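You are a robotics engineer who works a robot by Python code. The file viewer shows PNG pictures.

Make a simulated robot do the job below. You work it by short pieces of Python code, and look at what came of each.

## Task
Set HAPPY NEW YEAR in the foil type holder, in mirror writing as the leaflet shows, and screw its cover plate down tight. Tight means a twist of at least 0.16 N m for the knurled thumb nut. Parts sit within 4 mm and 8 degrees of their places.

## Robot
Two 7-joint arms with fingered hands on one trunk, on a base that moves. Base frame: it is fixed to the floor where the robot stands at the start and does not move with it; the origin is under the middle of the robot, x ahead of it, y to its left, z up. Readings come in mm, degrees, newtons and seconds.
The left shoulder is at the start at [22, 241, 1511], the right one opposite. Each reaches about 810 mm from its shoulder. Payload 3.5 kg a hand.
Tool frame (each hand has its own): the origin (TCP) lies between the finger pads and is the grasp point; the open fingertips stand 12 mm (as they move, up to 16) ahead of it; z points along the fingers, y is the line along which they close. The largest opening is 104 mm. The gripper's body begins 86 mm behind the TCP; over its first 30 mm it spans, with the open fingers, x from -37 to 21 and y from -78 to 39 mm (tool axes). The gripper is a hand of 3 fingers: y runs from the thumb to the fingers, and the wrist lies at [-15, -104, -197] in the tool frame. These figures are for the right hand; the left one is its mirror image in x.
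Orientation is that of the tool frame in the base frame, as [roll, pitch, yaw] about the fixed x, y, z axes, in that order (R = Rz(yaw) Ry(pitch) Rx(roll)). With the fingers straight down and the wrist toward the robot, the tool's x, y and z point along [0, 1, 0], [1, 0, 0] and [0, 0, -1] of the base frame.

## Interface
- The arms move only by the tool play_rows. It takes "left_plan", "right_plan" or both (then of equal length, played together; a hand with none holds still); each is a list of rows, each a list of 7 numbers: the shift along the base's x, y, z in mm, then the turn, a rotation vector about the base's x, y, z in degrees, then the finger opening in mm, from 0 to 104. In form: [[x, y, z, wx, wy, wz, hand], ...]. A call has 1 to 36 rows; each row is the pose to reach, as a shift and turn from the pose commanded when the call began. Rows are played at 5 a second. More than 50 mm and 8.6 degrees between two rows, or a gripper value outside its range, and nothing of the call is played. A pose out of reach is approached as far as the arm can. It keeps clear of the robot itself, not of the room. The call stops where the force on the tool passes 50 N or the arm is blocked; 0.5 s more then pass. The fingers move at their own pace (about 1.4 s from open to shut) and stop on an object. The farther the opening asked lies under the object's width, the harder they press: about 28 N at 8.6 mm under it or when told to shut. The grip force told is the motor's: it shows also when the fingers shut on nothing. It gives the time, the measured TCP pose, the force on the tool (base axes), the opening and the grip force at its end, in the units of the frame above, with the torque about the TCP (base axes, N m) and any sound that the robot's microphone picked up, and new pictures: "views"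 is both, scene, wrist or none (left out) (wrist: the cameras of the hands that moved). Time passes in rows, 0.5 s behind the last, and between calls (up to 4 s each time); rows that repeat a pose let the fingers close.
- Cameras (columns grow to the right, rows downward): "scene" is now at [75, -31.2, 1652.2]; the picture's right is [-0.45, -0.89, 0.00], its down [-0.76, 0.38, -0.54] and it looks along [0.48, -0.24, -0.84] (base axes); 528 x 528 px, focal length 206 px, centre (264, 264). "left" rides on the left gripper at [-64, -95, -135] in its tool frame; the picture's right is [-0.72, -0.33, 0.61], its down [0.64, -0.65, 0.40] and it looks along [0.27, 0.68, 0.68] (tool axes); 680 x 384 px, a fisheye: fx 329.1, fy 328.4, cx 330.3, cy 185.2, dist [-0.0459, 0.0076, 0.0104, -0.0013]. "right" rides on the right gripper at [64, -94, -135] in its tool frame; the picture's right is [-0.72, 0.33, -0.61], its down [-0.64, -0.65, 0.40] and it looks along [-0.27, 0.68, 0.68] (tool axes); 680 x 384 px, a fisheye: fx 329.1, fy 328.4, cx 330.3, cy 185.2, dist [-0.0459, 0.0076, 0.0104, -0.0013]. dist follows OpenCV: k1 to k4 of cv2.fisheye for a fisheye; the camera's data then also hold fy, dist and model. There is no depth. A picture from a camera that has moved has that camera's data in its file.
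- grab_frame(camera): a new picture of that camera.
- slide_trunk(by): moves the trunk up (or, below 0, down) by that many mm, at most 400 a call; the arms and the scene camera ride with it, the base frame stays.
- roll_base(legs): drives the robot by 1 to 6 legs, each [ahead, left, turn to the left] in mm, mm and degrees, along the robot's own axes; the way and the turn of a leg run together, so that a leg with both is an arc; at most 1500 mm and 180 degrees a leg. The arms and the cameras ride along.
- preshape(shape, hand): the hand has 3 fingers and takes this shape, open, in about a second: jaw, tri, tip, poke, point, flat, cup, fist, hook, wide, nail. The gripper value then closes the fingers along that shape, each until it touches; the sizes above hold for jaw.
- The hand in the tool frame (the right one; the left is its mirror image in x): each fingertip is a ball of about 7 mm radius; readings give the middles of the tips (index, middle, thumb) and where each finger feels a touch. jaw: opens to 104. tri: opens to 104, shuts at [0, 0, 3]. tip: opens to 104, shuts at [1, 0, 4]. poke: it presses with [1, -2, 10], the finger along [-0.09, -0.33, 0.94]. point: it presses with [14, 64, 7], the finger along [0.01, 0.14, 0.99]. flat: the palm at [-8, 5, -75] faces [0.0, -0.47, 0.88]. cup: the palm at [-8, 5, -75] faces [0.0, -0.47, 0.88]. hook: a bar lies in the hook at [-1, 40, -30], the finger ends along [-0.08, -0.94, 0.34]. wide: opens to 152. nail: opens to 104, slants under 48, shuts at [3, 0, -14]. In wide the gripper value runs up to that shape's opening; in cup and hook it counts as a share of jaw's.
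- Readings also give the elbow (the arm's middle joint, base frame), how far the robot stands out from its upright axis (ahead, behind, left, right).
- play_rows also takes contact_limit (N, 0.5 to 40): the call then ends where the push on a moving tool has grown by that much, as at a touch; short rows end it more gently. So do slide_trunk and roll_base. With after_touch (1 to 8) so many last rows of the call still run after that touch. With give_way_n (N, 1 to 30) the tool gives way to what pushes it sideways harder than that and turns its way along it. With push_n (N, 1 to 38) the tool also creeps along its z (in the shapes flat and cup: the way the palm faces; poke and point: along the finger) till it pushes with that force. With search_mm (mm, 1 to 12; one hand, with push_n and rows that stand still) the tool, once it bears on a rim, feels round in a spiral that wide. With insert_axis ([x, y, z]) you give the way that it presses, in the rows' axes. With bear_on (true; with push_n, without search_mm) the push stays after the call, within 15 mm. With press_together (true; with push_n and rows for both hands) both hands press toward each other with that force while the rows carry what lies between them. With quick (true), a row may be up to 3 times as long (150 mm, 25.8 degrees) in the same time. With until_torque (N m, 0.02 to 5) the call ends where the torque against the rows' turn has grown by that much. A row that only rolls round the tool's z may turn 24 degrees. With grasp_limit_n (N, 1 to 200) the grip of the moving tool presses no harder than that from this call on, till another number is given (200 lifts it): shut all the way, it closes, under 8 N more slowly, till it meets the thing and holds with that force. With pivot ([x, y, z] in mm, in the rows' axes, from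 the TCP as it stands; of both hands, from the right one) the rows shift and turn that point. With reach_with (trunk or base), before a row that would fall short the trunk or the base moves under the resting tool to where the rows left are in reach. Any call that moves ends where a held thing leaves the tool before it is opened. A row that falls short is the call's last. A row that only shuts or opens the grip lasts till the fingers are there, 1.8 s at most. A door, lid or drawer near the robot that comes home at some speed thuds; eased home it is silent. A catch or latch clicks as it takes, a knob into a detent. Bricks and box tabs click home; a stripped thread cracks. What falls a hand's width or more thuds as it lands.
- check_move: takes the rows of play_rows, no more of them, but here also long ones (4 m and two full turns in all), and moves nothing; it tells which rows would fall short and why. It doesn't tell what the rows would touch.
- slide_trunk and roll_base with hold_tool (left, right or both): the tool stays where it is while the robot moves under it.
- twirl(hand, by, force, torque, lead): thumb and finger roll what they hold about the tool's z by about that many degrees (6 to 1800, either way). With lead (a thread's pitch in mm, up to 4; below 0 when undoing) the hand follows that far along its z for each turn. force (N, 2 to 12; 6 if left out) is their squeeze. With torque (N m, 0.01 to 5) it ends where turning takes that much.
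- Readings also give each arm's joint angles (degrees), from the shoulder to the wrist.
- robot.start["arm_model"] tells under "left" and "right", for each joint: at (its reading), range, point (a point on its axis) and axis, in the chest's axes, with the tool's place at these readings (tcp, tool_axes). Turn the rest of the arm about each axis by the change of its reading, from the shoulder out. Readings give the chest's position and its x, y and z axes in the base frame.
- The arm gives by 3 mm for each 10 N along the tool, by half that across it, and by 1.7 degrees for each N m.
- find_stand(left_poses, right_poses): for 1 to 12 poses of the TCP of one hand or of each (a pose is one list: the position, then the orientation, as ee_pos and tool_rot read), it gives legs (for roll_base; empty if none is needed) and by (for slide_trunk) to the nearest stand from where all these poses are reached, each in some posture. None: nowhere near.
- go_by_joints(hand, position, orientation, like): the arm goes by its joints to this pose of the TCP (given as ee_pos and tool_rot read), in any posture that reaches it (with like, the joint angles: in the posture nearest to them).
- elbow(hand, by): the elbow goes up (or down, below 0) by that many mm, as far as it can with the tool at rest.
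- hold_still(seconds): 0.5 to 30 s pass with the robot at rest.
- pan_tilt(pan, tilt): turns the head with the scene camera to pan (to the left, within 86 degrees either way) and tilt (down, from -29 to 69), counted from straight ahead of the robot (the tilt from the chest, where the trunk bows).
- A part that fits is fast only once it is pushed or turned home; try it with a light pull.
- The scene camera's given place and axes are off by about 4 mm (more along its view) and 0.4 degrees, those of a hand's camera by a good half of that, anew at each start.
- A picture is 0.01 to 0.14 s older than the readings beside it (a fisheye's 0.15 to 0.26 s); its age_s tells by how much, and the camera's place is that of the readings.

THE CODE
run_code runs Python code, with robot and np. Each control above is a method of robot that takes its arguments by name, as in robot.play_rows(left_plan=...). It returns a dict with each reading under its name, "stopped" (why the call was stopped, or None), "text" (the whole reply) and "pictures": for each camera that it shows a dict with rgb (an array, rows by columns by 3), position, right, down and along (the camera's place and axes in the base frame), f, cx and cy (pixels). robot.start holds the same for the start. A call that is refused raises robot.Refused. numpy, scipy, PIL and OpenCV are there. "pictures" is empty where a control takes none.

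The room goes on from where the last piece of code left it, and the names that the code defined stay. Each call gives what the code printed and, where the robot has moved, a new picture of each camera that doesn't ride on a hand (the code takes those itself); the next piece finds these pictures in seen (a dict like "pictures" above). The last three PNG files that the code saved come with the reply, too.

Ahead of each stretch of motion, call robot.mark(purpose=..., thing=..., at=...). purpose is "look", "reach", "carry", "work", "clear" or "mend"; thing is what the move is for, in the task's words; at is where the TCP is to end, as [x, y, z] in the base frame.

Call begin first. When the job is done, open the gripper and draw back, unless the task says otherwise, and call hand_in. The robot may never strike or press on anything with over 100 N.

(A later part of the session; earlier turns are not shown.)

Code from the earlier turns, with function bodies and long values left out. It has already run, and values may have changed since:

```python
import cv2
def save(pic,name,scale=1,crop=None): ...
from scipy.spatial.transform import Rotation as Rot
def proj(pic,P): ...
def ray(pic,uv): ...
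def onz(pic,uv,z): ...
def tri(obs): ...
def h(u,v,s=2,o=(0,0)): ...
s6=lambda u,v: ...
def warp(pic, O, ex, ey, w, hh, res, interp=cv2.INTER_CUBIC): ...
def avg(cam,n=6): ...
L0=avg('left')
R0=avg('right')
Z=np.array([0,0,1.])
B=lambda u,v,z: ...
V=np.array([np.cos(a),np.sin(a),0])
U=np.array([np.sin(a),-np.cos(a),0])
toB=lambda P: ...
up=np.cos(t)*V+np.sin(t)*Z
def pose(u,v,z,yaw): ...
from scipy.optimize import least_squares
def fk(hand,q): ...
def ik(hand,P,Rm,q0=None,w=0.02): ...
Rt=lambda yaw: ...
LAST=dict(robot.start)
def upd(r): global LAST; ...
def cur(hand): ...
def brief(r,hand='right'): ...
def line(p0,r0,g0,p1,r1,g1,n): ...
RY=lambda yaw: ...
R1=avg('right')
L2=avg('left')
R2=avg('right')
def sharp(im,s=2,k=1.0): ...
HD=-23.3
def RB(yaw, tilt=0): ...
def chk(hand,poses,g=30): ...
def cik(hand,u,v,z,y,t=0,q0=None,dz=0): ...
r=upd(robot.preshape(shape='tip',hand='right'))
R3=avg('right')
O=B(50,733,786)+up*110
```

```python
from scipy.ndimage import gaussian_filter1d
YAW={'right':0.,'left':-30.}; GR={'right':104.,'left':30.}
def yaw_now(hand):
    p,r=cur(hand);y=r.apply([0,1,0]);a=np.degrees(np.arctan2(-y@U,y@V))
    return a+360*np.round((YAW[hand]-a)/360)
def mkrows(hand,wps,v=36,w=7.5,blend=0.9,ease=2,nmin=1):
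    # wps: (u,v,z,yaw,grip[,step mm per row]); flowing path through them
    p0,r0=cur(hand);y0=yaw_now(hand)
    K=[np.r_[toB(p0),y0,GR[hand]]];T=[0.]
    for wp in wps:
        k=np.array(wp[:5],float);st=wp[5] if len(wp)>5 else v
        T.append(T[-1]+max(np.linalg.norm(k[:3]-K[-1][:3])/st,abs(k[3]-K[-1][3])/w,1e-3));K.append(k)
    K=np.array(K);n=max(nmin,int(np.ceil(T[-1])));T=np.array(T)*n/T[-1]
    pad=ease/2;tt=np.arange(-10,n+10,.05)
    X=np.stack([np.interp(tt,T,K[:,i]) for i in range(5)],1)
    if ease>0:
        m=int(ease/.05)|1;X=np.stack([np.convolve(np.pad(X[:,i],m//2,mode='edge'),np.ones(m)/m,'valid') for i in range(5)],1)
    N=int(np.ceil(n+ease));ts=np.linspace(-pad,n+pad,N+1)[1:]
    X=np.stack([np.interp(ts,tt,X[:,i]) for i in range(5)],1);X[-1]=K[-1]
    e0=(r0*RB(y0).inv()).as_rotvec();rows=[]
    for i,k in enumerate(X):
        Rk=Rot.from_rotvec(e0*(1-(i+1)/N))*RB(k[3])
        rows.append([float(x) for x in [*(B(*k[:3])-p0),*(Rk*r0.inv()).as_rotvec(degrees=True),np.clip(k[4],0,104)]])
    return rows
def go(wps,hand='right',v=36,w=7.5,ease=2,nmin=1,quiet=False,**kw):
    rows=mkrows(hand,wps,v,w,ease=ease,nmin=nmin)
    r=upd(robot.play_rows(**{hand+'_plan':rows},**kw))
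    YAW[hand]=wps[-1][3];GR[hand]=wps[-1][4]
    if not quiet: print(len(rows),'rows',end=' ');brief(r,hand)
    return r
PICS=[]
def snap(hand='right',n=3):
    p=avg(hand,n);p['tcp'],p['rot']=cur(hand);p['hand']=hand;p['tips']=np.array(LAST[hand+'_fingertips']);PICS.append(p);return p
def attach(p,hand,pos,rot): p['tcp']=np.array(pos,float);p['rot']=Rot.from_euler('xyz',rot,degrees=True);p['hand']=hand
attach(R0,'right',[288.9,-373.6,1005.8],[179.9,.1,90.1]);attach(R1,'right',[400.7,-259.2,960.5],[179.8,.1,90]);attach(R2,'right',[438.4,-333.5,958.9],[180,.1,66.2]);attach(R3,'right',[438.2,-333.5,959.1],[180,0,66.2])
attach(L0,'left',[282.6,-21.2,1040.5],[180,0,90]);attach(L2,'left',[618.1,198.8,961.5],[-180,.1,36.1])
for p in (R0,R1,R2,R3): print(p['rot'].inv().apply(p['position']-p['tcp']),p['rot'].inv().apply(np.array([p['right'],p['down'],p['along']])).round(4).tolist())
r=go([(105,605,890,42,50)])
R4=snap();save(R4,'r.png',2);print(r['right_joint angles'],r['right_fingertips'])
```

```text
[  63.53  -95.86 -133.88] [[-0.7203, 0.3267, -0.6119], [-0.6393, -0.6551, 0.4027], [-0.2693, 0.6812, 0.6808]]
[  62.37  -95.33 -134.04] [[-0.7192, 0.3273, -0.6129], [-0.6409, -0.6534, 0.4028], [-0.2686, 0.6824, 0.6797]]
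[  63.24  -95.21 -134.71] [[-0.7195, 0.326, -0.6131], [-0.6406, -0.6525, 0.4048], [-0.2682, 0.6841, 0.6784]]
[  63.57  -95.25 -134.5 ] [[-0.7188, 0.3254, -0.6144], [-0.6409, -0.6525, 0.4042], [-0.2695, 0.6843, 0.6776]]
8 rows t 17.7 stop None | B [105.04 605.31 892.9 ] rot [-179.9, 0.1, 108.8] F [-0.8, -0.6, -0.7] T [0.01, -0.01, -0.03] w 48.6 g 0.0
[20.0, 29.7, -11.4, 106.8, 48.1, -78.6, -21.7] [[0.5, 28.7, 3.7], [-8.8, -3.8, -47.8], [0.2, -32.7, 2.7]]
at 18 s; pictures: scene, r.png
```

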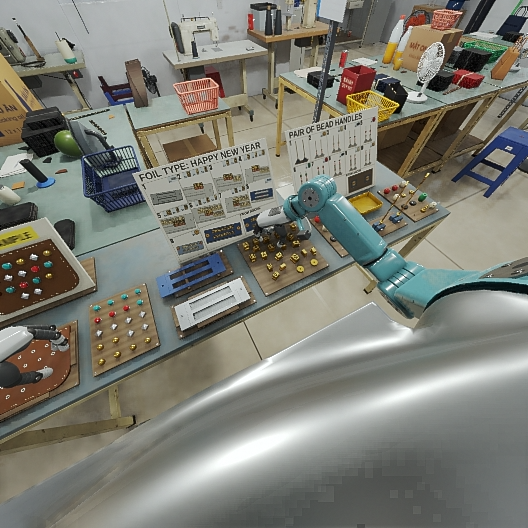

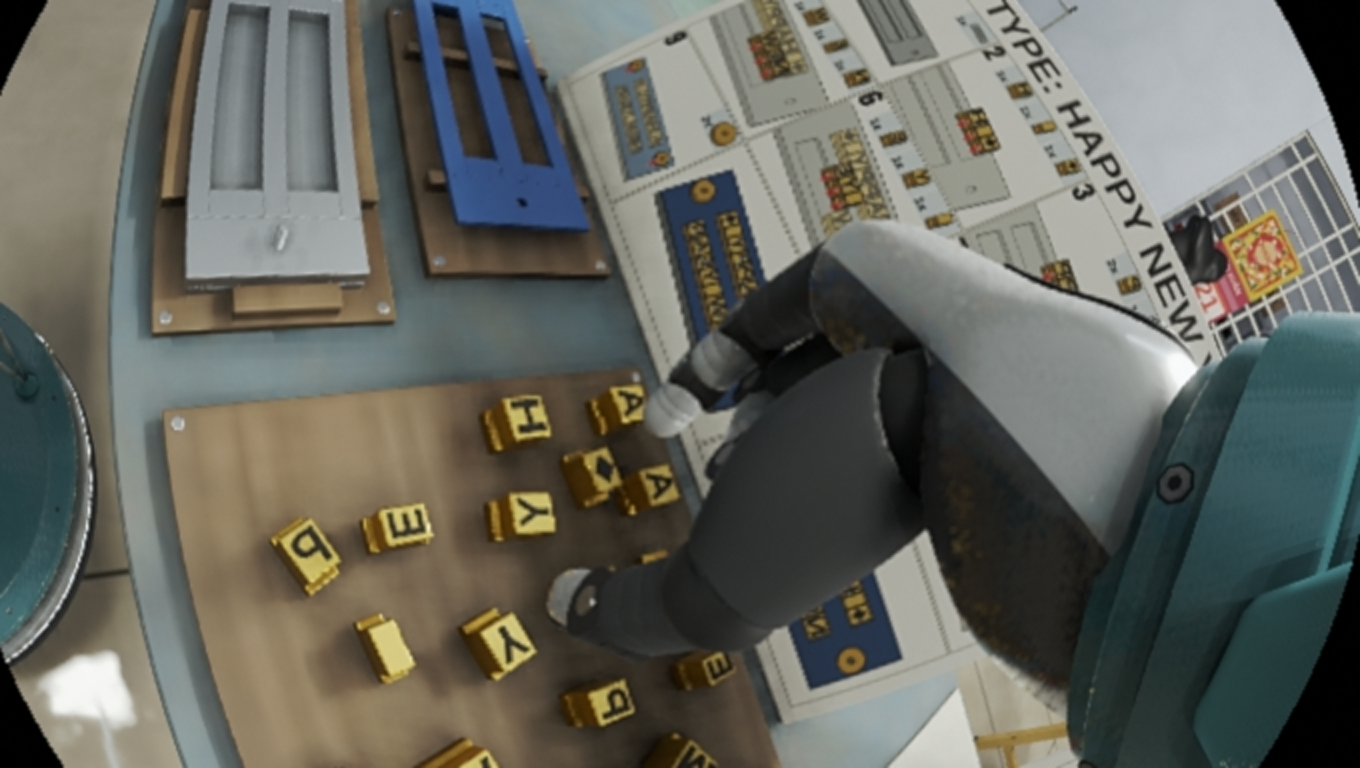

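```python
p=R4;print(p['rot'].inv().apply(p['position']-p['tcp']),p['rot'].inv().apply(np.array([p['right'],p['down'],p['along']])).round(4).tolist())
for i in range(4):
    g=robot.grab_frame(camera='right');q=g['pictures']['right'];print(q['position'],q['along'].tolist(),q['age_s'],g['taken'])
print(R4['position'],R4['along'].tolist());print(g['text'])
print(seen['scene']['position'])
```

```text
[  64.63  -94.25 -132.65] [[-0.7188, 0.3271, -0.6134], [-0.6413, -0.6527, 0.4034], [-0.2684, 0.6833, 0.6791]]
[ 404.5 -304.8 1025.6] [0.7326, -0.0354, -0.6798] 0.178 
[ 404.5 -304.8 1025.6] [0.7326, -0.0354, -0.6798] 0.178 
[ 404.5 -304.8 1025.6] [0.7326, -0.0354, -0.6798] 0.178 
[ 404.5 -304.8 1025.6] [0.7326, -0.0354, -0.6798] 0.178 
[ 404.5 -304.8 1025.6] [0.7326, -0.0354, -0.6798]
taken
[ 270.2  -10.3 1392.9]
at 18 s; pictures: none, as the robot has not moved
```

```python
r=go([(80,655,850,90,30)])
R5=snap();save(R5,'r.png',2);print(r['right_joint angles'],r['right_fingertips'])
p=R5;print(p['rot'].inv().apply(p['position']-p['tcp']))
```

```text
9 rows t 19.9 stop None | B [ 81.42 654.59 847.  ] rot [179.7, -0.1, 156.6] F [-0.8, 0.6, 1.0] T [0.03, 0.0, -0.03] w 28.7 g 0.1
[45.9, 22.3, -26.1, 60.9, 69.8, -87.1, -80.4] [[-0.6, 20.6, 4.3], [-9.3, -3.8, -48.1], [0.3, -21.5, 3.1]]
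[  65.2   -93.66 -134.58]
at 20 s; pictures: scene, r.png
```

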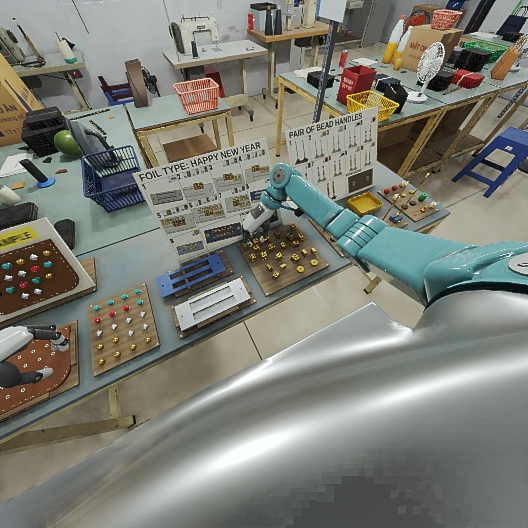

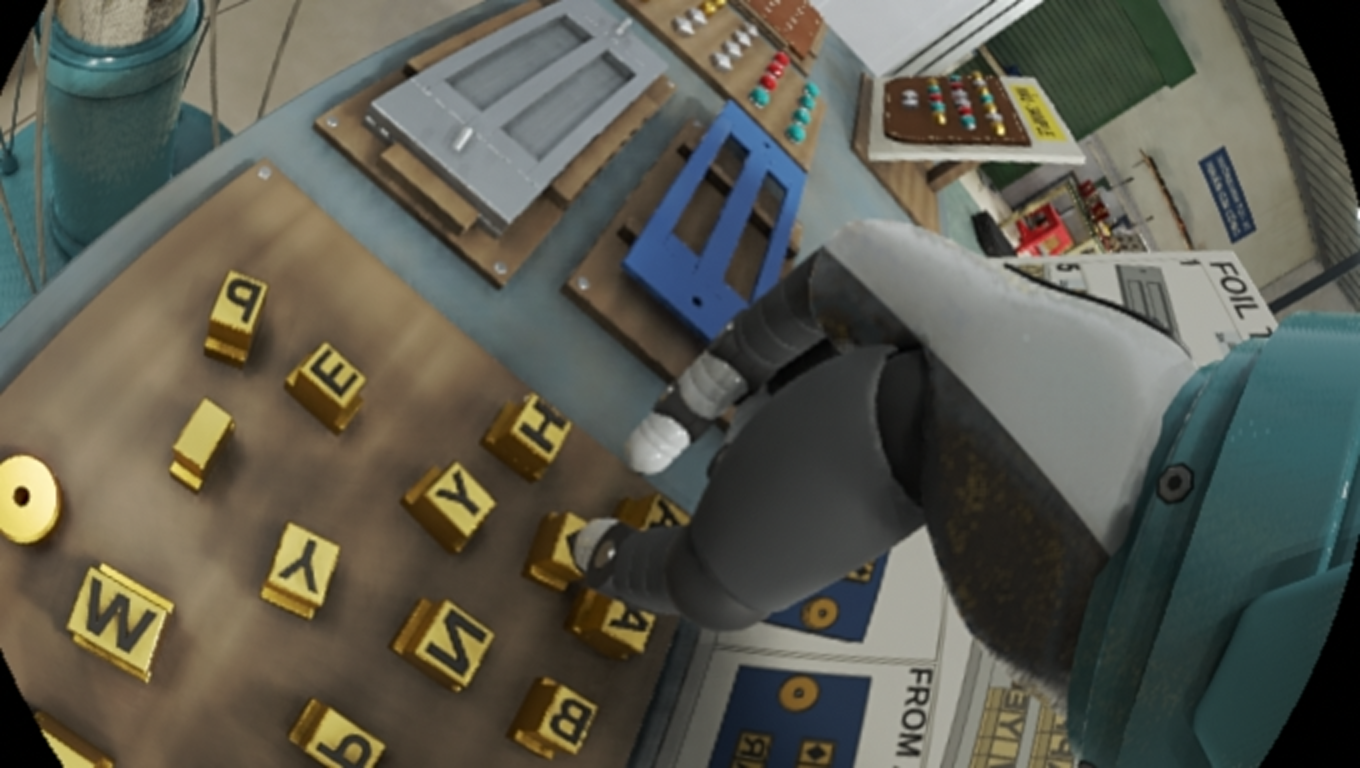

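```python
def blob(pic,uv,kind,rad=4.5):
    im=pic['rgb'].astype(float)
    f={'w':im[...,2],'d':-im.sum(2)/3,'db':-im[...,2],'y':im[...,0]-im[...,2]}[kind]
    c=np.array(uv,float);yy,xx=np.mgrid[:f.shape[0],:f.shape[1]]
    x0,y0=int(c[0]),int(c[1]);s=int(rad*2+4)
    sl=(slice(max(0,y0-s),y0+s+1),slice(max(0,x0-s),x0+s+1));f=f[sl];xx=xx[sl];yy=yy[sl]
    for _ in range(8):
        d=np.hypot(xx-c[0],yy-c[1]);bg=np.median(f[(d>rad*.85)&(d<rad*1.15)]);pk=f[d<rad*.7].max()
        w=np.clip((f-bg)/(pk-bg+1e-6)-.3,0,.35)*(d<rad*.9);c=np.array([(w*xx).sum(),(w*yy).sum()])/(w.sum()+1e-9)
    return c
raw={ 'R0':(R0,2,dict(tFL=(357,264),tFR=(547,587),hFR=(326,216),hBR=(439,187),n1=(497,432),n2=(546,510),cR=(497,113))),
 'R1':(R1,1.5,dict(tFL=(313,364),tBL=(503,258),hFR=(275,312),hBR=(378,263),cFR=(393,226),cBR=(466,198),n1=(456,511),n2=(499,564),cR=(423,177),hFL=(168,70))),
 'R2':(R2,2,dict(tFL=(222,523),tBL=(457,241),hFR=(151,465),hBR=(272,327),cFR=(281,260),cBR=(384,174),n1=(495,654),n2=(584,705),cR=(306,171),cL=(133,11),l1=(431,69),l2=(545,197),l3=(583,235),l0=(425,14))),
 'R3':(R3,2,dict(tFL=(222,524),tBL=(458,241),hFR=(151,466),hBR=(272,328),cFR=(281,261),cBR=(384,174),n1=(496,656),cR=(306,172),cL=(133,11),l1=(431,70),l2=(545,197),l3=(583,235),l0=(425,15))),
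 'R4':(R4,2,dict(tFL=(178,424),tBL=(636,377),hFR=(166,317),hBR=(384,308),cFR=(439,261),cBR=(601,264),cR=(522,202),l1=(703,190),l0=(723,133),l4=(851,660))),
 'R5':(R5,2,dict(tFL=(264,174),hFR=(332,121),hBR=(501,267),cFR=(583,284),n1=(21,495),cR=(697,301),cL=(767,144),l2=(820,612),l3=(798,693))),
 'L2':(L2,2,dict(hFL=(1026,266),hBL=(878,242),cFL=(848,206),cL=(769,222),cR=(863,37),hFR=(1083,7)))}
OBS={};tiles=[]
for n,(p,s,d) in raw.items():
    OBS[n]={}
    for k,uv in d.items():
        kind='d' if k[0]=='n' else 'db' if k in('cR','cL') else 'y' if k[0]=='l' else 'w'
        rad=(11 if n in('R4','R5') else 9) if kind=='y' else (7 if n=='R5' else 5.5 if n=='R4' else 4.5)
        if n=='R5' and kind=='y': rad=14
        c=blob(p,h(*uv,s),kind,rad);OBS[n][k]=c
        M=np.array([[4,0,-4*c[0]+50],[0,4,-4*c[1]+50]]);t=cv2.warpAffine(p['rgb'],M,(100,100),flags=cv2.INTER_CUBIC);cv2.drawMarker(t,(50,50),(255,0,0),cv2.MARKER_CROSS,8,1);cv2.putText(t,n+k,(2,12),0,.4,(0,255,0),1);tiles.append(t)
def sheet(tiles,n):
    tiles=list(tiles)
    while len(tiles)%n: tiles.append(np.zeros_like(tiles[0]))
    return np.vstack([np.hstack(tiles[i:i+n]) for i in range(0,len(tiles),n)])
save(sheet(tiles,12),'a.png')
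```

```text
at 20 s; pictures: a.png
```

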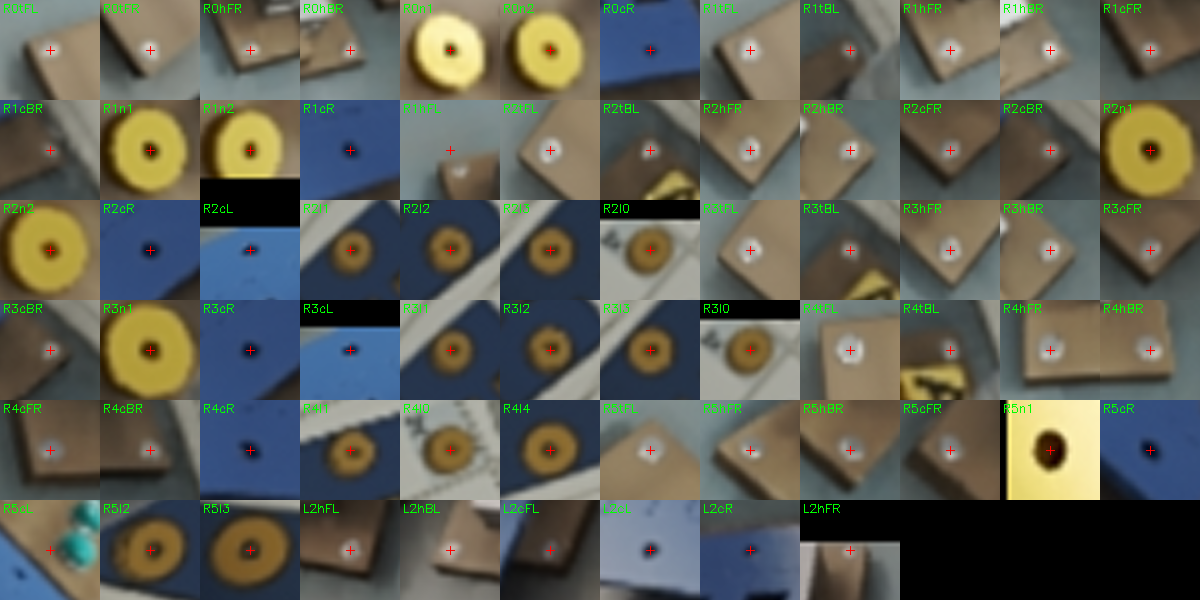

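```python
del OBS['R1']['hFL'];OBS['R5']['cL']=np.array(h(767,145));OBS['R5']['cL']=blob(R5,OBS['R5']['cL'],'db',3)
OBS['R4'].pop('l4')
VIEWS={n:raw[n][0] for n in raw}
def adj(pic,d,e=None):
    # d: mount correction in the camera frame (mm, deg); e: pose correction in the base frame about the camera
    q=dict(pic);C=np.array([pic['right'],pic['down'],pic['along']]).T
    u_,_,vt=np.linalg.svd(C);C=u_@vt
    pos=pic['position']+C@d[:3];C=C@Rot.from_rotvec(np.radians(d[3:6])).as_matrix()
    if e is not None: pos=pos+e[:3];C=Rot.from_rotvec(np.radians(e[3:6])).as_matrix()@C
    q['position']=pos;q['right'],q['down'],q['along']=C.T;return q
def BA(names,verbose=True):
    keys=sorted({k for n in names for k in OBS[n]});keys=[k for k in keys if sum(k in OBS[n] for n in names)>1]
    X0=np.array([tri([(VIEWS[n],OBS[n][k]) for n in names if k in OBS[n]])[0] for k in keys])
    nv=len(names)
    def un(x): return x[:6],x[6:12],x[12:12+6*nv].reshape(-1,6),x[12+6*nv:].reshape(-1,3)
    def f(x,rep=False):
        dR,dL,E,X=un(x);res=[dR/[2,2,2,.25,.25,.25],dL/[2,2,2,.25,.25,.25],(E/[.3,.3,.3,.06,.06,.06]).ravel()]
        for i,n in enumerate(names):
            q=adj(VIEWS[n],dR if VIEWS[n]['hand']=='right' else dL,E[i]);ks=[k for k in OBS[n] if k in keys]
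            e=proj(q,X[[keys.index(k) for k in ks]])-np.array([OBS[n][k] for k in ks]);res.append(e.ravel()/.25)
            if rep: print(n,E[i].round(2),'rms %.2f'%np.sqrt((e**2).mean()),{k:ee.round(1).tolist() for k,ee in zip(ks,e) if np.abs(ee).max()>.5})
        for grp in (['tFL','tBL','tFR'],['hFR','hBR','hFL','hBL'],['cFR','cBR','cFL'],['n1','n2']):
            g=[keys.index(k) for k in grp if k in keys]
            if len(g)>1: res.append((X[g,2]-X[g,2].mean())/.1)
        return np.concatenate(res)
    s=least_squares(f,np.r_[np.zeros(12+6*nv),X0.ravel()],loss='soft_l1',f_scale=2)
    dR,dL,E,X=un(s.x);sd=np.sqrt(np.diag(np.linalg.inv(s.jac.T@s.jac)))
    if verbose:
        f(s.x,True);print('dR',dR,sd[:6]);print('dL',dL,sd[6:12])
        for k,x in zip(keys,X): print(k,toB(x))
    return dR,dL,dict(zip(names,E)),dict(zip(keys,X))
dR,dL,EE,LM=BA(list(OBS))
```

```text
R0 [ 0.04 -0.07  0.18 -0.01 -0.04  0.01] rms 0.11 {}
R1 [-0.13  0.58 -0.28  0.17  0.07  0.06] rms 0.11 {}
R2 [-0.36 -0.12  0.1  -0.03  0.01  0.08] rms 0.11 {}
R3 [ 0.54 -0.12 -0.41 -0.04  0.01  0.08] rms 0.12 {}
R4 [-0.24 -0.1   0.11  0.    0.03 -0.19] rms 0.17 {}
R5 [ 0.23  0.02  0.26  0.04 -0.05 -0.16] rms 0.12 {}
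L2 [ 0.01 -0.04 -0.03  0.   -0.01  0.  ] rms 0.07 {}
dR [ 1.49  2.34 -2.56  0.16  0.23  0.09] [1.21 1.01 1.31 0.11 0.08 0.12]
dL [ 0.98 -0.78  2.09 -0.04 -0.11  0.02] [1.62 1.61 1.75 0.19 0.18 0.14]
cBR [-32.6  718.43 787.5 ]
cFR [-31.   619.92 787.48]
cL [-248.72  663.27  801.79]
cR [-60.08 666.62 800.9 ]
hBR [ -7.45 588.44 785.24]
hFR [ -6.13 489.61 785.25]
l0 [-85.26 777.05 859.76]
l1 [-56.2  763.66 838.98]
l2 [ 58.45 759.17 825.27]
l3 [ 92.72 759.74 823.49]
n1 [180.38 519.25 793.67]
n2 [237.95 520.21 793.68]
tBL [ 34.85 717.01 787.07]
tFL [ 37.86 492.7  787.06]
at 20 s; pictures: none, as the robot has not moved
```

```python
T0p=np.mean([p['rot'].inv().apply(p['position']-p['tcp']) for p in (R0,R1,R2,R3)],0)
T0R=Rot.concatenate([p['rot'].inv()*Rot.from_matrix(np.array([p['right'],p['down'],p['along']]).T) for p in (R0,R1,R2,R3)]).mean()
def tcp_of(p):
    Rr=Rot.from_matrix(np.array([p['right'],p['down'],p['along']]).T)*T0R.inv();return p['position']-Rr.apply(T0p),Rr
for p in (R4,R5): P,Rr=tcp_of(p);print(toB(P),Rr.as_euler('xyz',degrees=True))
def ball(im,q,P,rad,s,o,col):
    d=P-q['position'];d/=np.linalg.norm(d);a=np.cross(d,[0,0,1]);a/=np.linalg.norm(a);b=np.cross(d,a)
    t=np.linspace(0,2*np.pi,40)[:,None];uv=proj(q,P+rad*(np.cos(t)*a+np.sin(t)*b))
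    cv2.polylines(im,[(((uv-o+.5)*s-.5)*16).astype(np.int32)],True,col,1,cv2.LINE_AA,4)
tl=[]
R3['tips']=np.array([[-0.1,57.7,2.0],[-10,-4.3,-43.9],[0.1,-58.7,2.2]])
for p in (R4,R5):
    o=np.array([250,170]);im=cv2.resize(p['rgb'][170:330,250:390],None,fx=6,fy=6,interpolation=cv2.INTER_CUBIC);P,Rr=tcp_of(p)
    for i in (0,2):
        ball(im,p,P+Rr.apply(p['tips'][i]),7,6,o,(255,0,0));ball(im,adj(p,dR),P+Rr.apply(p['tips'][i]),7,6,o,(0,255,0))
    tl.append(im)
save(np.hstack(tl),'a.png')
Q={n:adj(VIEWS[n],dR if n[0]=='R' else dL,EE[n]) for n in VIEWS}
tl=[]
for z in (804,806,808):
    ims=[warp(Q[n],B(35,700,z),U,-V,115,190,4.5) for n in ('R3','R4','R5')]
    tl.append(np.stack([i[...,1] for i in ims],-1))
save(np.hstack(tl),'b.png')
```

```text
[103.11 605.22 891.28] [-179.9     0.12  108.86]
[ 79.62 652.7  847.4 ] [179.67  -0.06 156.58]
at 20 s; pictures: a.png, b.png
```

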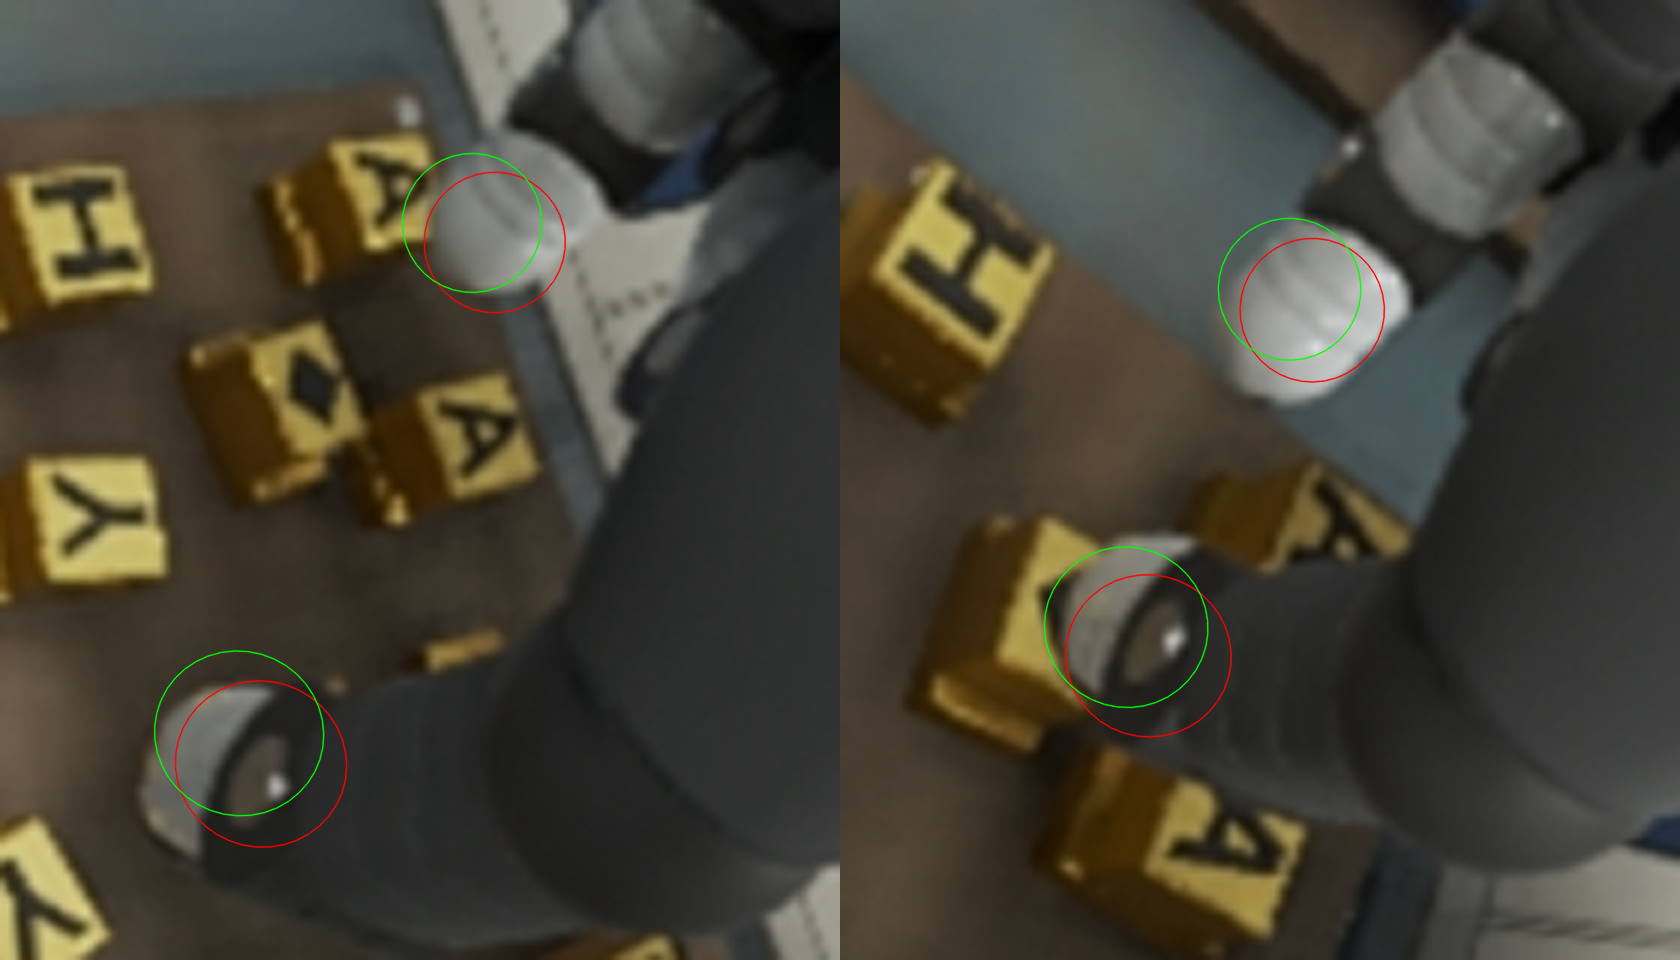

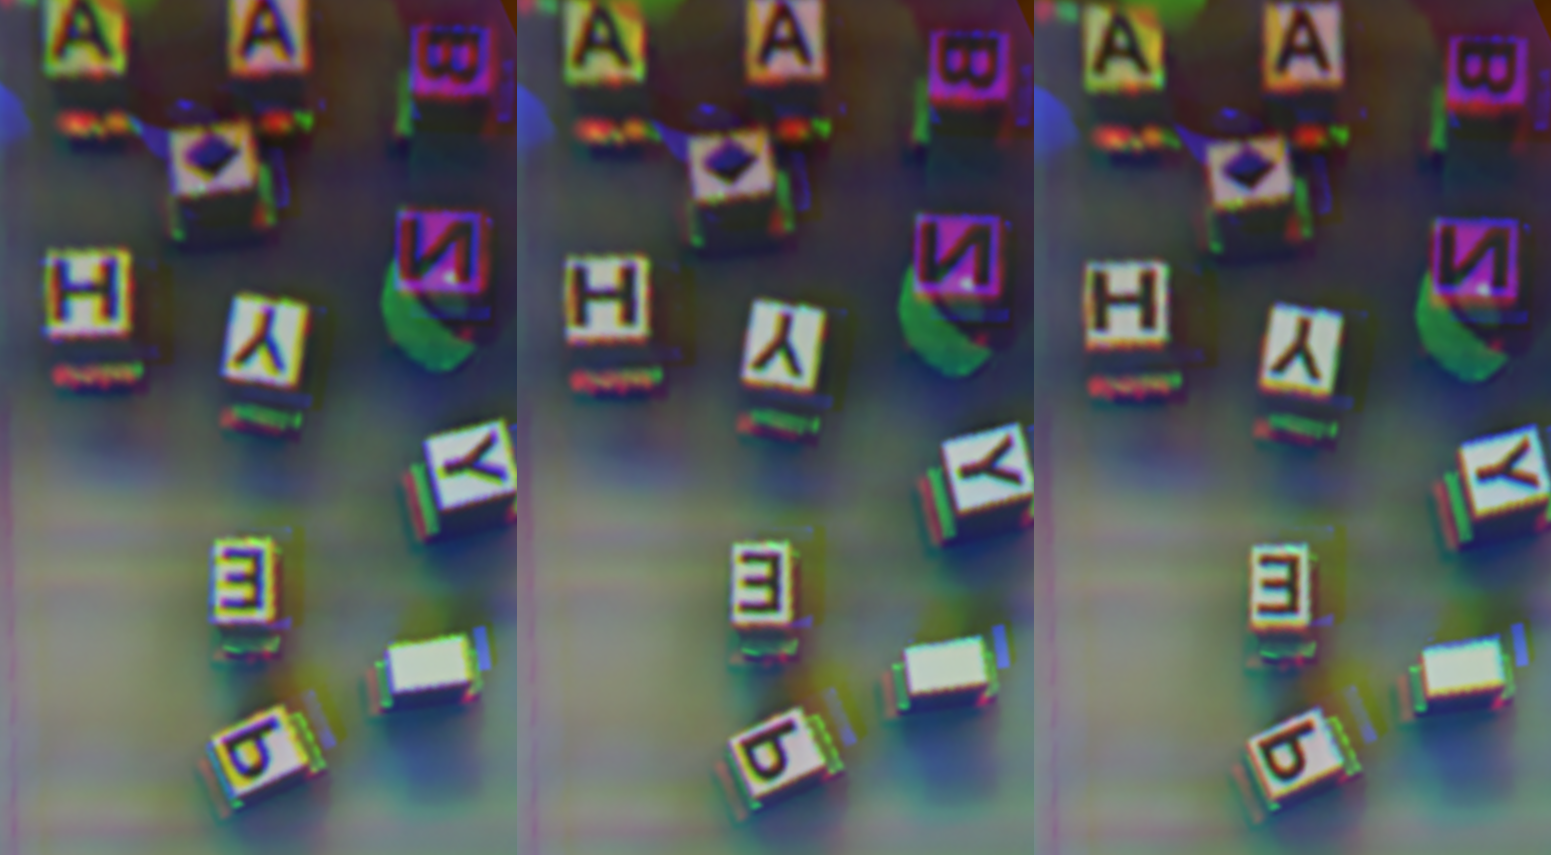

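```python
from scipy.ndimage import map_coordinates
def Bv(u,v,z): return np.asarray(u)[...,None]*U+np.asarray(v)[...,None]*V+np.asarray(z)[...,None]*Z
def samp(q,P,ch):
    uv=proj(q,P);return map_coordinates(ch,[uv[...,1],uv[...,0]],order=1,mode='nearest')
HANDMASK=np.zeros((384,680),np.uint8)
cv2.fillPoly(HANDMASK,[np.array([(680,150),(600,165),(500,125),(440,102),(405,115),(360,150),(305,215),(305,245),(335,245),(335,262),(290,252),(268,285),(250,345),(262,368),(325,365),(390,320),(435,280),(480,315),(530,384),(680,384)])],1)
def rect_pts(u,v,th,w,d):
    c,s=np.cos(np.radians(th)),np.sin(np.radians(th));ex=np.array([c,s]);ey=np.array([-s,c]);return np.array([u,v]),ex,ey
def edge_meas(q,u,v,z,th,w,d,rng=2.2,sign=1,mask=True,ch=None,frac=.36,n=7):
    if ch is None: ch=q['rgb'][...,1].astype(float)
    c,ex,ey=rect_pts(u,v,th,w,d);out=[];t=np.arange(-rng,rng+.01,.1)
    for nrm,tan,hn,ht in ((ex,ey,w/2,d),(-ex,ey,w/2,d),(ey,ex,d/2,w),(-ey,ex,d/2,w)):
        for s in np.linspace(-frac,frac,n)*ht:
            p=c+nrm*(hn+t[:,None,None])+tan*(s+np.linspace(-.8,.8,5)[None,:,None]);P=Bv(p[...,0],p[...,1],z+0*p[...,0])
            uv=proj(q,P[len(t)//2,2])
            if not(2<uv[0]<677 and 2<uv[1]<381) or (mask and HANDMASK[int(uv[1]),int(uv[0])]): continue
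            g=-sign*np.gradient(gaussian_filter1d(samp(q,P,ch).mean(1),2.5))
            i=np.argmax(g)
            if i in(0,len(t)-1) or g[i]<1.2: continue
            k=np.clip(g-.6*g[i],0,None)*(abs(t-t[i])<1);tt=(k*t).sum()/k.sum()
            out.append((c+nrm*(hn+tt)+tan*s,nrm,q))
    return out
def fit_face(qs,x0,z,D=None,fitz=False,it=3,W=None,**kw):
    x=np.array(list(x0)+[z],float)
    for k in range(it):
        M=[m for q in qs for m in edge_meas(q,x[0],x[1],x[5],x[2],x[3],x[4],rng=2.4 if k==0 else 1.5,**kw)]
        if len(M)<6: return x,9,len(M)
        Pp=np.array([m[0] for m in M]);N=np.array([m[1] for m in M]);Cc=np.array([toB(m[2]['position']) for m in M]);zz=x[5];th0=x[2];xs=x.copy()
        _,ex0,ey0=rect_pts(*x[:5]);nx=N@ex0;ny=N@ey0;wt=250/np.linalg.norm(Cc-np.r_[x[:2],zz],axis=1)
        def f(y):
            p=Cc[:,:2]+(Pp-Cc[:,:2])*((Cc[:,2]-y[5])/(Cc[:,2]-zz))[:,None];c,ex,ey=rect_pts(*y[:5])
            e=nx*((p-c)@ex)+ny*((p-c)@ey)-abs(nx)*y[3]/2-abs(ny)*y[4]/2
            return np.r_[e*wt,(y[5]-z)*(0.05 if fitz else 30),(y[4]-(D or x0[4]))*(20 if D else .1),(y[3]-(W or x0[3]))*(20 if W else .1),(y[:3]-xs[:3])*.02]
        s=least_squares(f,x,loss='soft_l1',f_scale=.25);x=s.x
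    return x,np.median(abs(s.fun[:len(M)])),len(M)
def draw_poly(im,pts,col,closed=True): cv2.polylines(im,[(np.asarray(pts)*16).astype(np.int32)],closed,col,1,cv2.LINE_AA,4)
def tile(q,u,v,z,half=20,res=5,rects=(),label=''):
    im=np.ascontiguousarray(warp(q,B(u-half,v+half,z),U,-V,2*half,2*half,res))
    for (a,b,th,w,d) in rects:
        c,ex,ey=rect_pts(a,b,th,w,d);p=np.array([c+sx*w/2*ex+sy*d/2*ey for sx,sy in((1,1),(1,-1),(-1,-1),(-1,1))])
        draw_poly(im,np.c_[(p[:,0]-u+half)*res-.5,(v+half-p[:,1])*res-.5],(255,0,0))
    cv2.putText(im,label,(2,12),0,.45,(0,255,0),1);return im
# first guesses from the rectified picture R3 at z=812 (5 px/mm)
g=dict(A1=(166,128,0,17),A2=(360,126,0,17),D1=(301,263,95,15),H=(168,406,0,18),Y1=(358,463,172,15.5),N=(547,361,0,18),P1=(757,426,0,13.5),Y2=(577,592,-75,15.5),E1=(334,717,0,13),S1=(533,803,95,10),P2=(347,896,115,13.5),W=(797,750,102,24),D2=(977,494,80,15),E2=(787,139,0,13),B=(560,155,90,15),M=(967,296,35,22))
PC={};tl=[]
for k,(px,py,th,w) in g.items():
    c=toB(onz(Q['R3'],proj(R3,B(20+px/5,710-py/5,812)),806.5))
    qs=[Q['R3'],Q['R4'],Q['R5']]
    x,e,n=fit_face(qs,(c[0],c[1],th,w,18),806.5,fitz=True);PC[k]=x;print(k,x,round(e,2),n)
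    tl+= [tile(q,x[0],x[1],x[5],16,5,[x[:5]],k) for q in qs]
save(sheet(tl,9),'a.png')
```

```text
A1 [ 54.43 692.44   0.16  17.7   18.35 804.77] 0.2 47
A2 [ 94.6  690.2    2.48  16.96  18.62 807.52] 0.18 36
D1 [ 82.62 664.07  97.68  14.18  18.07 804.92] 0.15 52
H [ 55.07 633.32   0.96  18.21  17.7  806.98] 0.18 78
Y1 [ 94.06 623.35 171.31  15.93  17.76 806.1 ] 0.25 84
N [132.64 643.46  -1.43  18.85  17.46 805.98] 0.17 56
P1 [177.13 630.71  -1.82  15.5   17.87 804.4 ] 0.13 46
Y2 [139.6  596.19 -75.94  15.73  17.46 805.63] 0.21 72
E1 [ 89.38 570.23   0.75  12.78  17.65 806.78] 0.2 84
S1 [130.13 552.2   98.7   10.2   17.31 805.72] 0.27 84
P2 [ 92.62 532.78 114.91  14.11  17.7  806.5 ] 0.21 84
W [184.03 564.76 102.99  22.8   18.81 812.24] 0.05 34
D2 [221.57 615.3   80.    15.    18.   806.5 ] 9 0
E2 [182.69 688.22   1.75  13.    18.58 806.67] 0.03 9
B [135.44 683.32  88.48  17.26  18.05 808.22] 0.08 28
M [222.34 659.75  26.56  22.    18.56 802.47] 0.09 20
at 20 s; pictures: a.png
```

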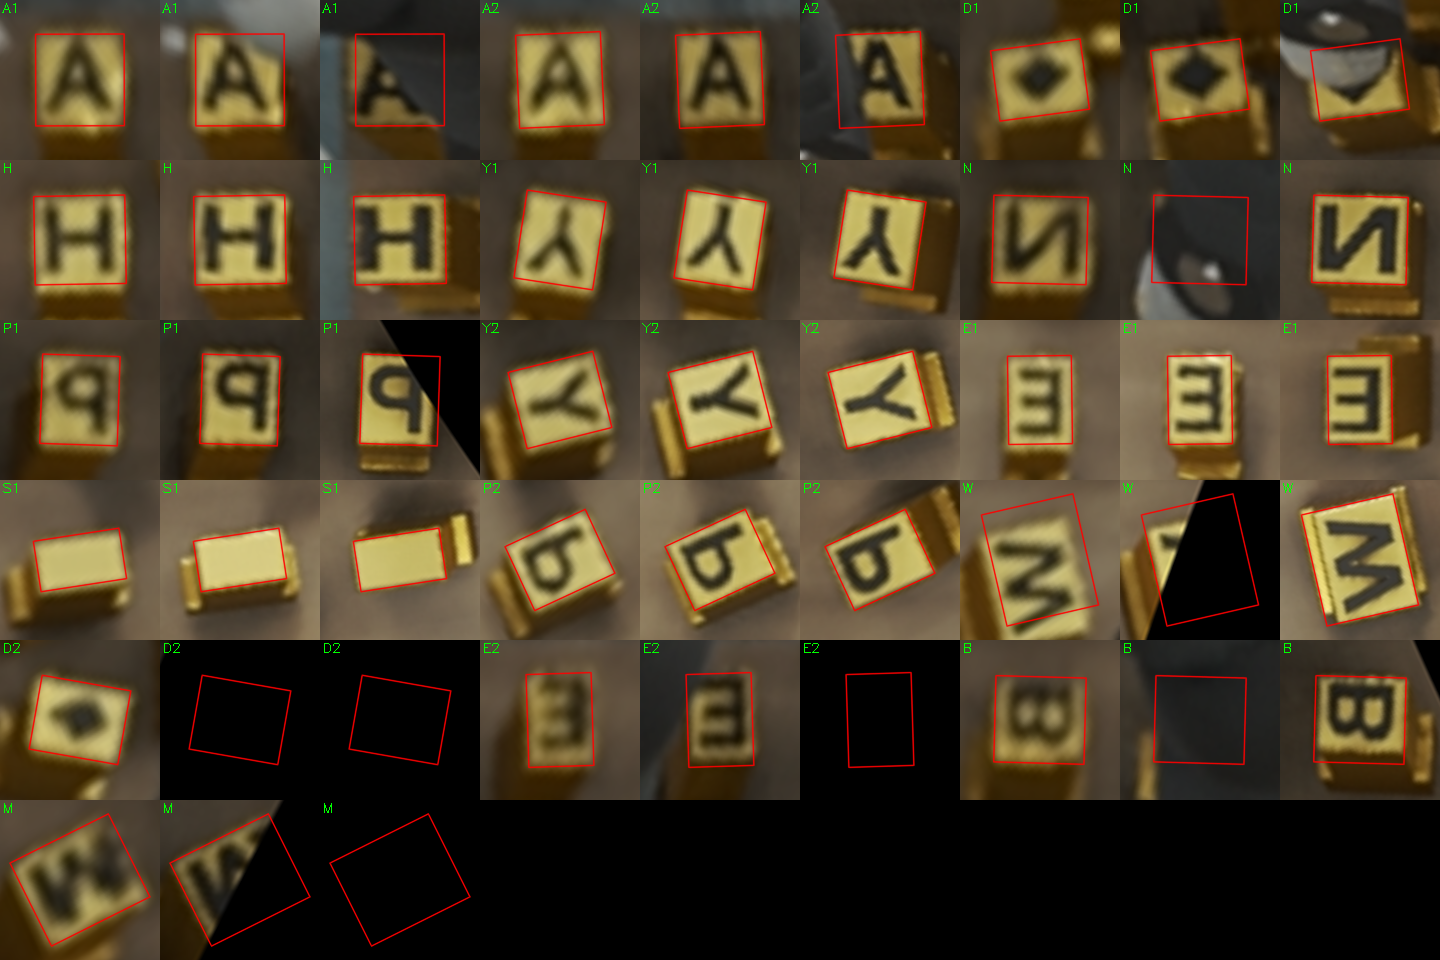

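```python
for k in PC:
    x=PC[k]
    if k=='W': x=np.array([183.5,561.5,103,23.5,17.4,806.3])
    x,e,n=fit_face([Q['R3'],Q['R4'],Q['R5']],(x[0],x[1]-(x[5]-806.3)*-.6,x[2],x[3],17.5),806.3,mask=k not in('D2',));PC[k]=x;print(k,x,round(e,2),n)
ims=[warp(Q[n],B(-245,590,799),U,-V,250,110,3.3) for n in ('R1','R3','R4','R5','L2')]+[warp(adj(L0,dL),B(-245,590,799),U,-V,250,110,3.3)]
save(sheet(ims,2),'a.png')
save(np.hstack([cv2.resize(R5['rgb'][0:160,150:350],None,fx=5,fy=5,interpolation=cv2.INTER_CUBIC),cv2.resize(R4['rgb'][10:170,70:210],None,fx=5,fy=5,interpolation=cv2.INTER_CUBIC)]),'b.png')
save(R5,'c.png',6,(70,120,310,360))
```

```text
A1 [ 54.65 691.18   0.01  17.36  18.07 806.3 ] 0.11 48
A2 [ 94.62 691.26   2.24  16.88  18.66 806.3 ] 0.17 36
D1 [ 82.72 663.07  97.85  14.    17.81 806.3 ] 0.18 53
H [ 54.84 633.67   0.89  18.15  17.66 806.3 ] 0.27 78
Y1 [ 94.1  623.27 171.21  15.88  17.78 806.3 ] 0.24 84
N [132.71 643.35  -1.45  18.85  17.4  806.3 ] 0.16 56
P1 [176.67 630.13  -2.9   14.64  17.48 806.3 ] 0.23 47
Y2 [139.71 596.06 -75.95  15.76  17.44 806.3 ] 0.2 72
E1 [ 89.3  570.33   0.95  12.85  17.6  806.3 ] 0.25 84
S1 [130.18 552.15  98.56  10.24  17.23 806.3 ] 0.26 84
P2 [ 92.55 532.78 114.89  14.11  17.7  806.3 ] 0.21 84
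W [184.28 563.8  103.31  23.5   19.36 806.3 ] 0.13 39
D2 [221.25 615.13  79.94  14.6   18.52 806.3 ] 0.08 28
E2 [182.83 688.52   1.74  13.    18.63 806.3 ] 0.03 9
B [135.53 684.6   89.66  16.65  17.53 806.3 ] 0.13 28
M [220.8  657.    26.5   22.    18.18 806.3 ] 0.11 20
at 20 s; pictures: a.png, b.png, c.png
```

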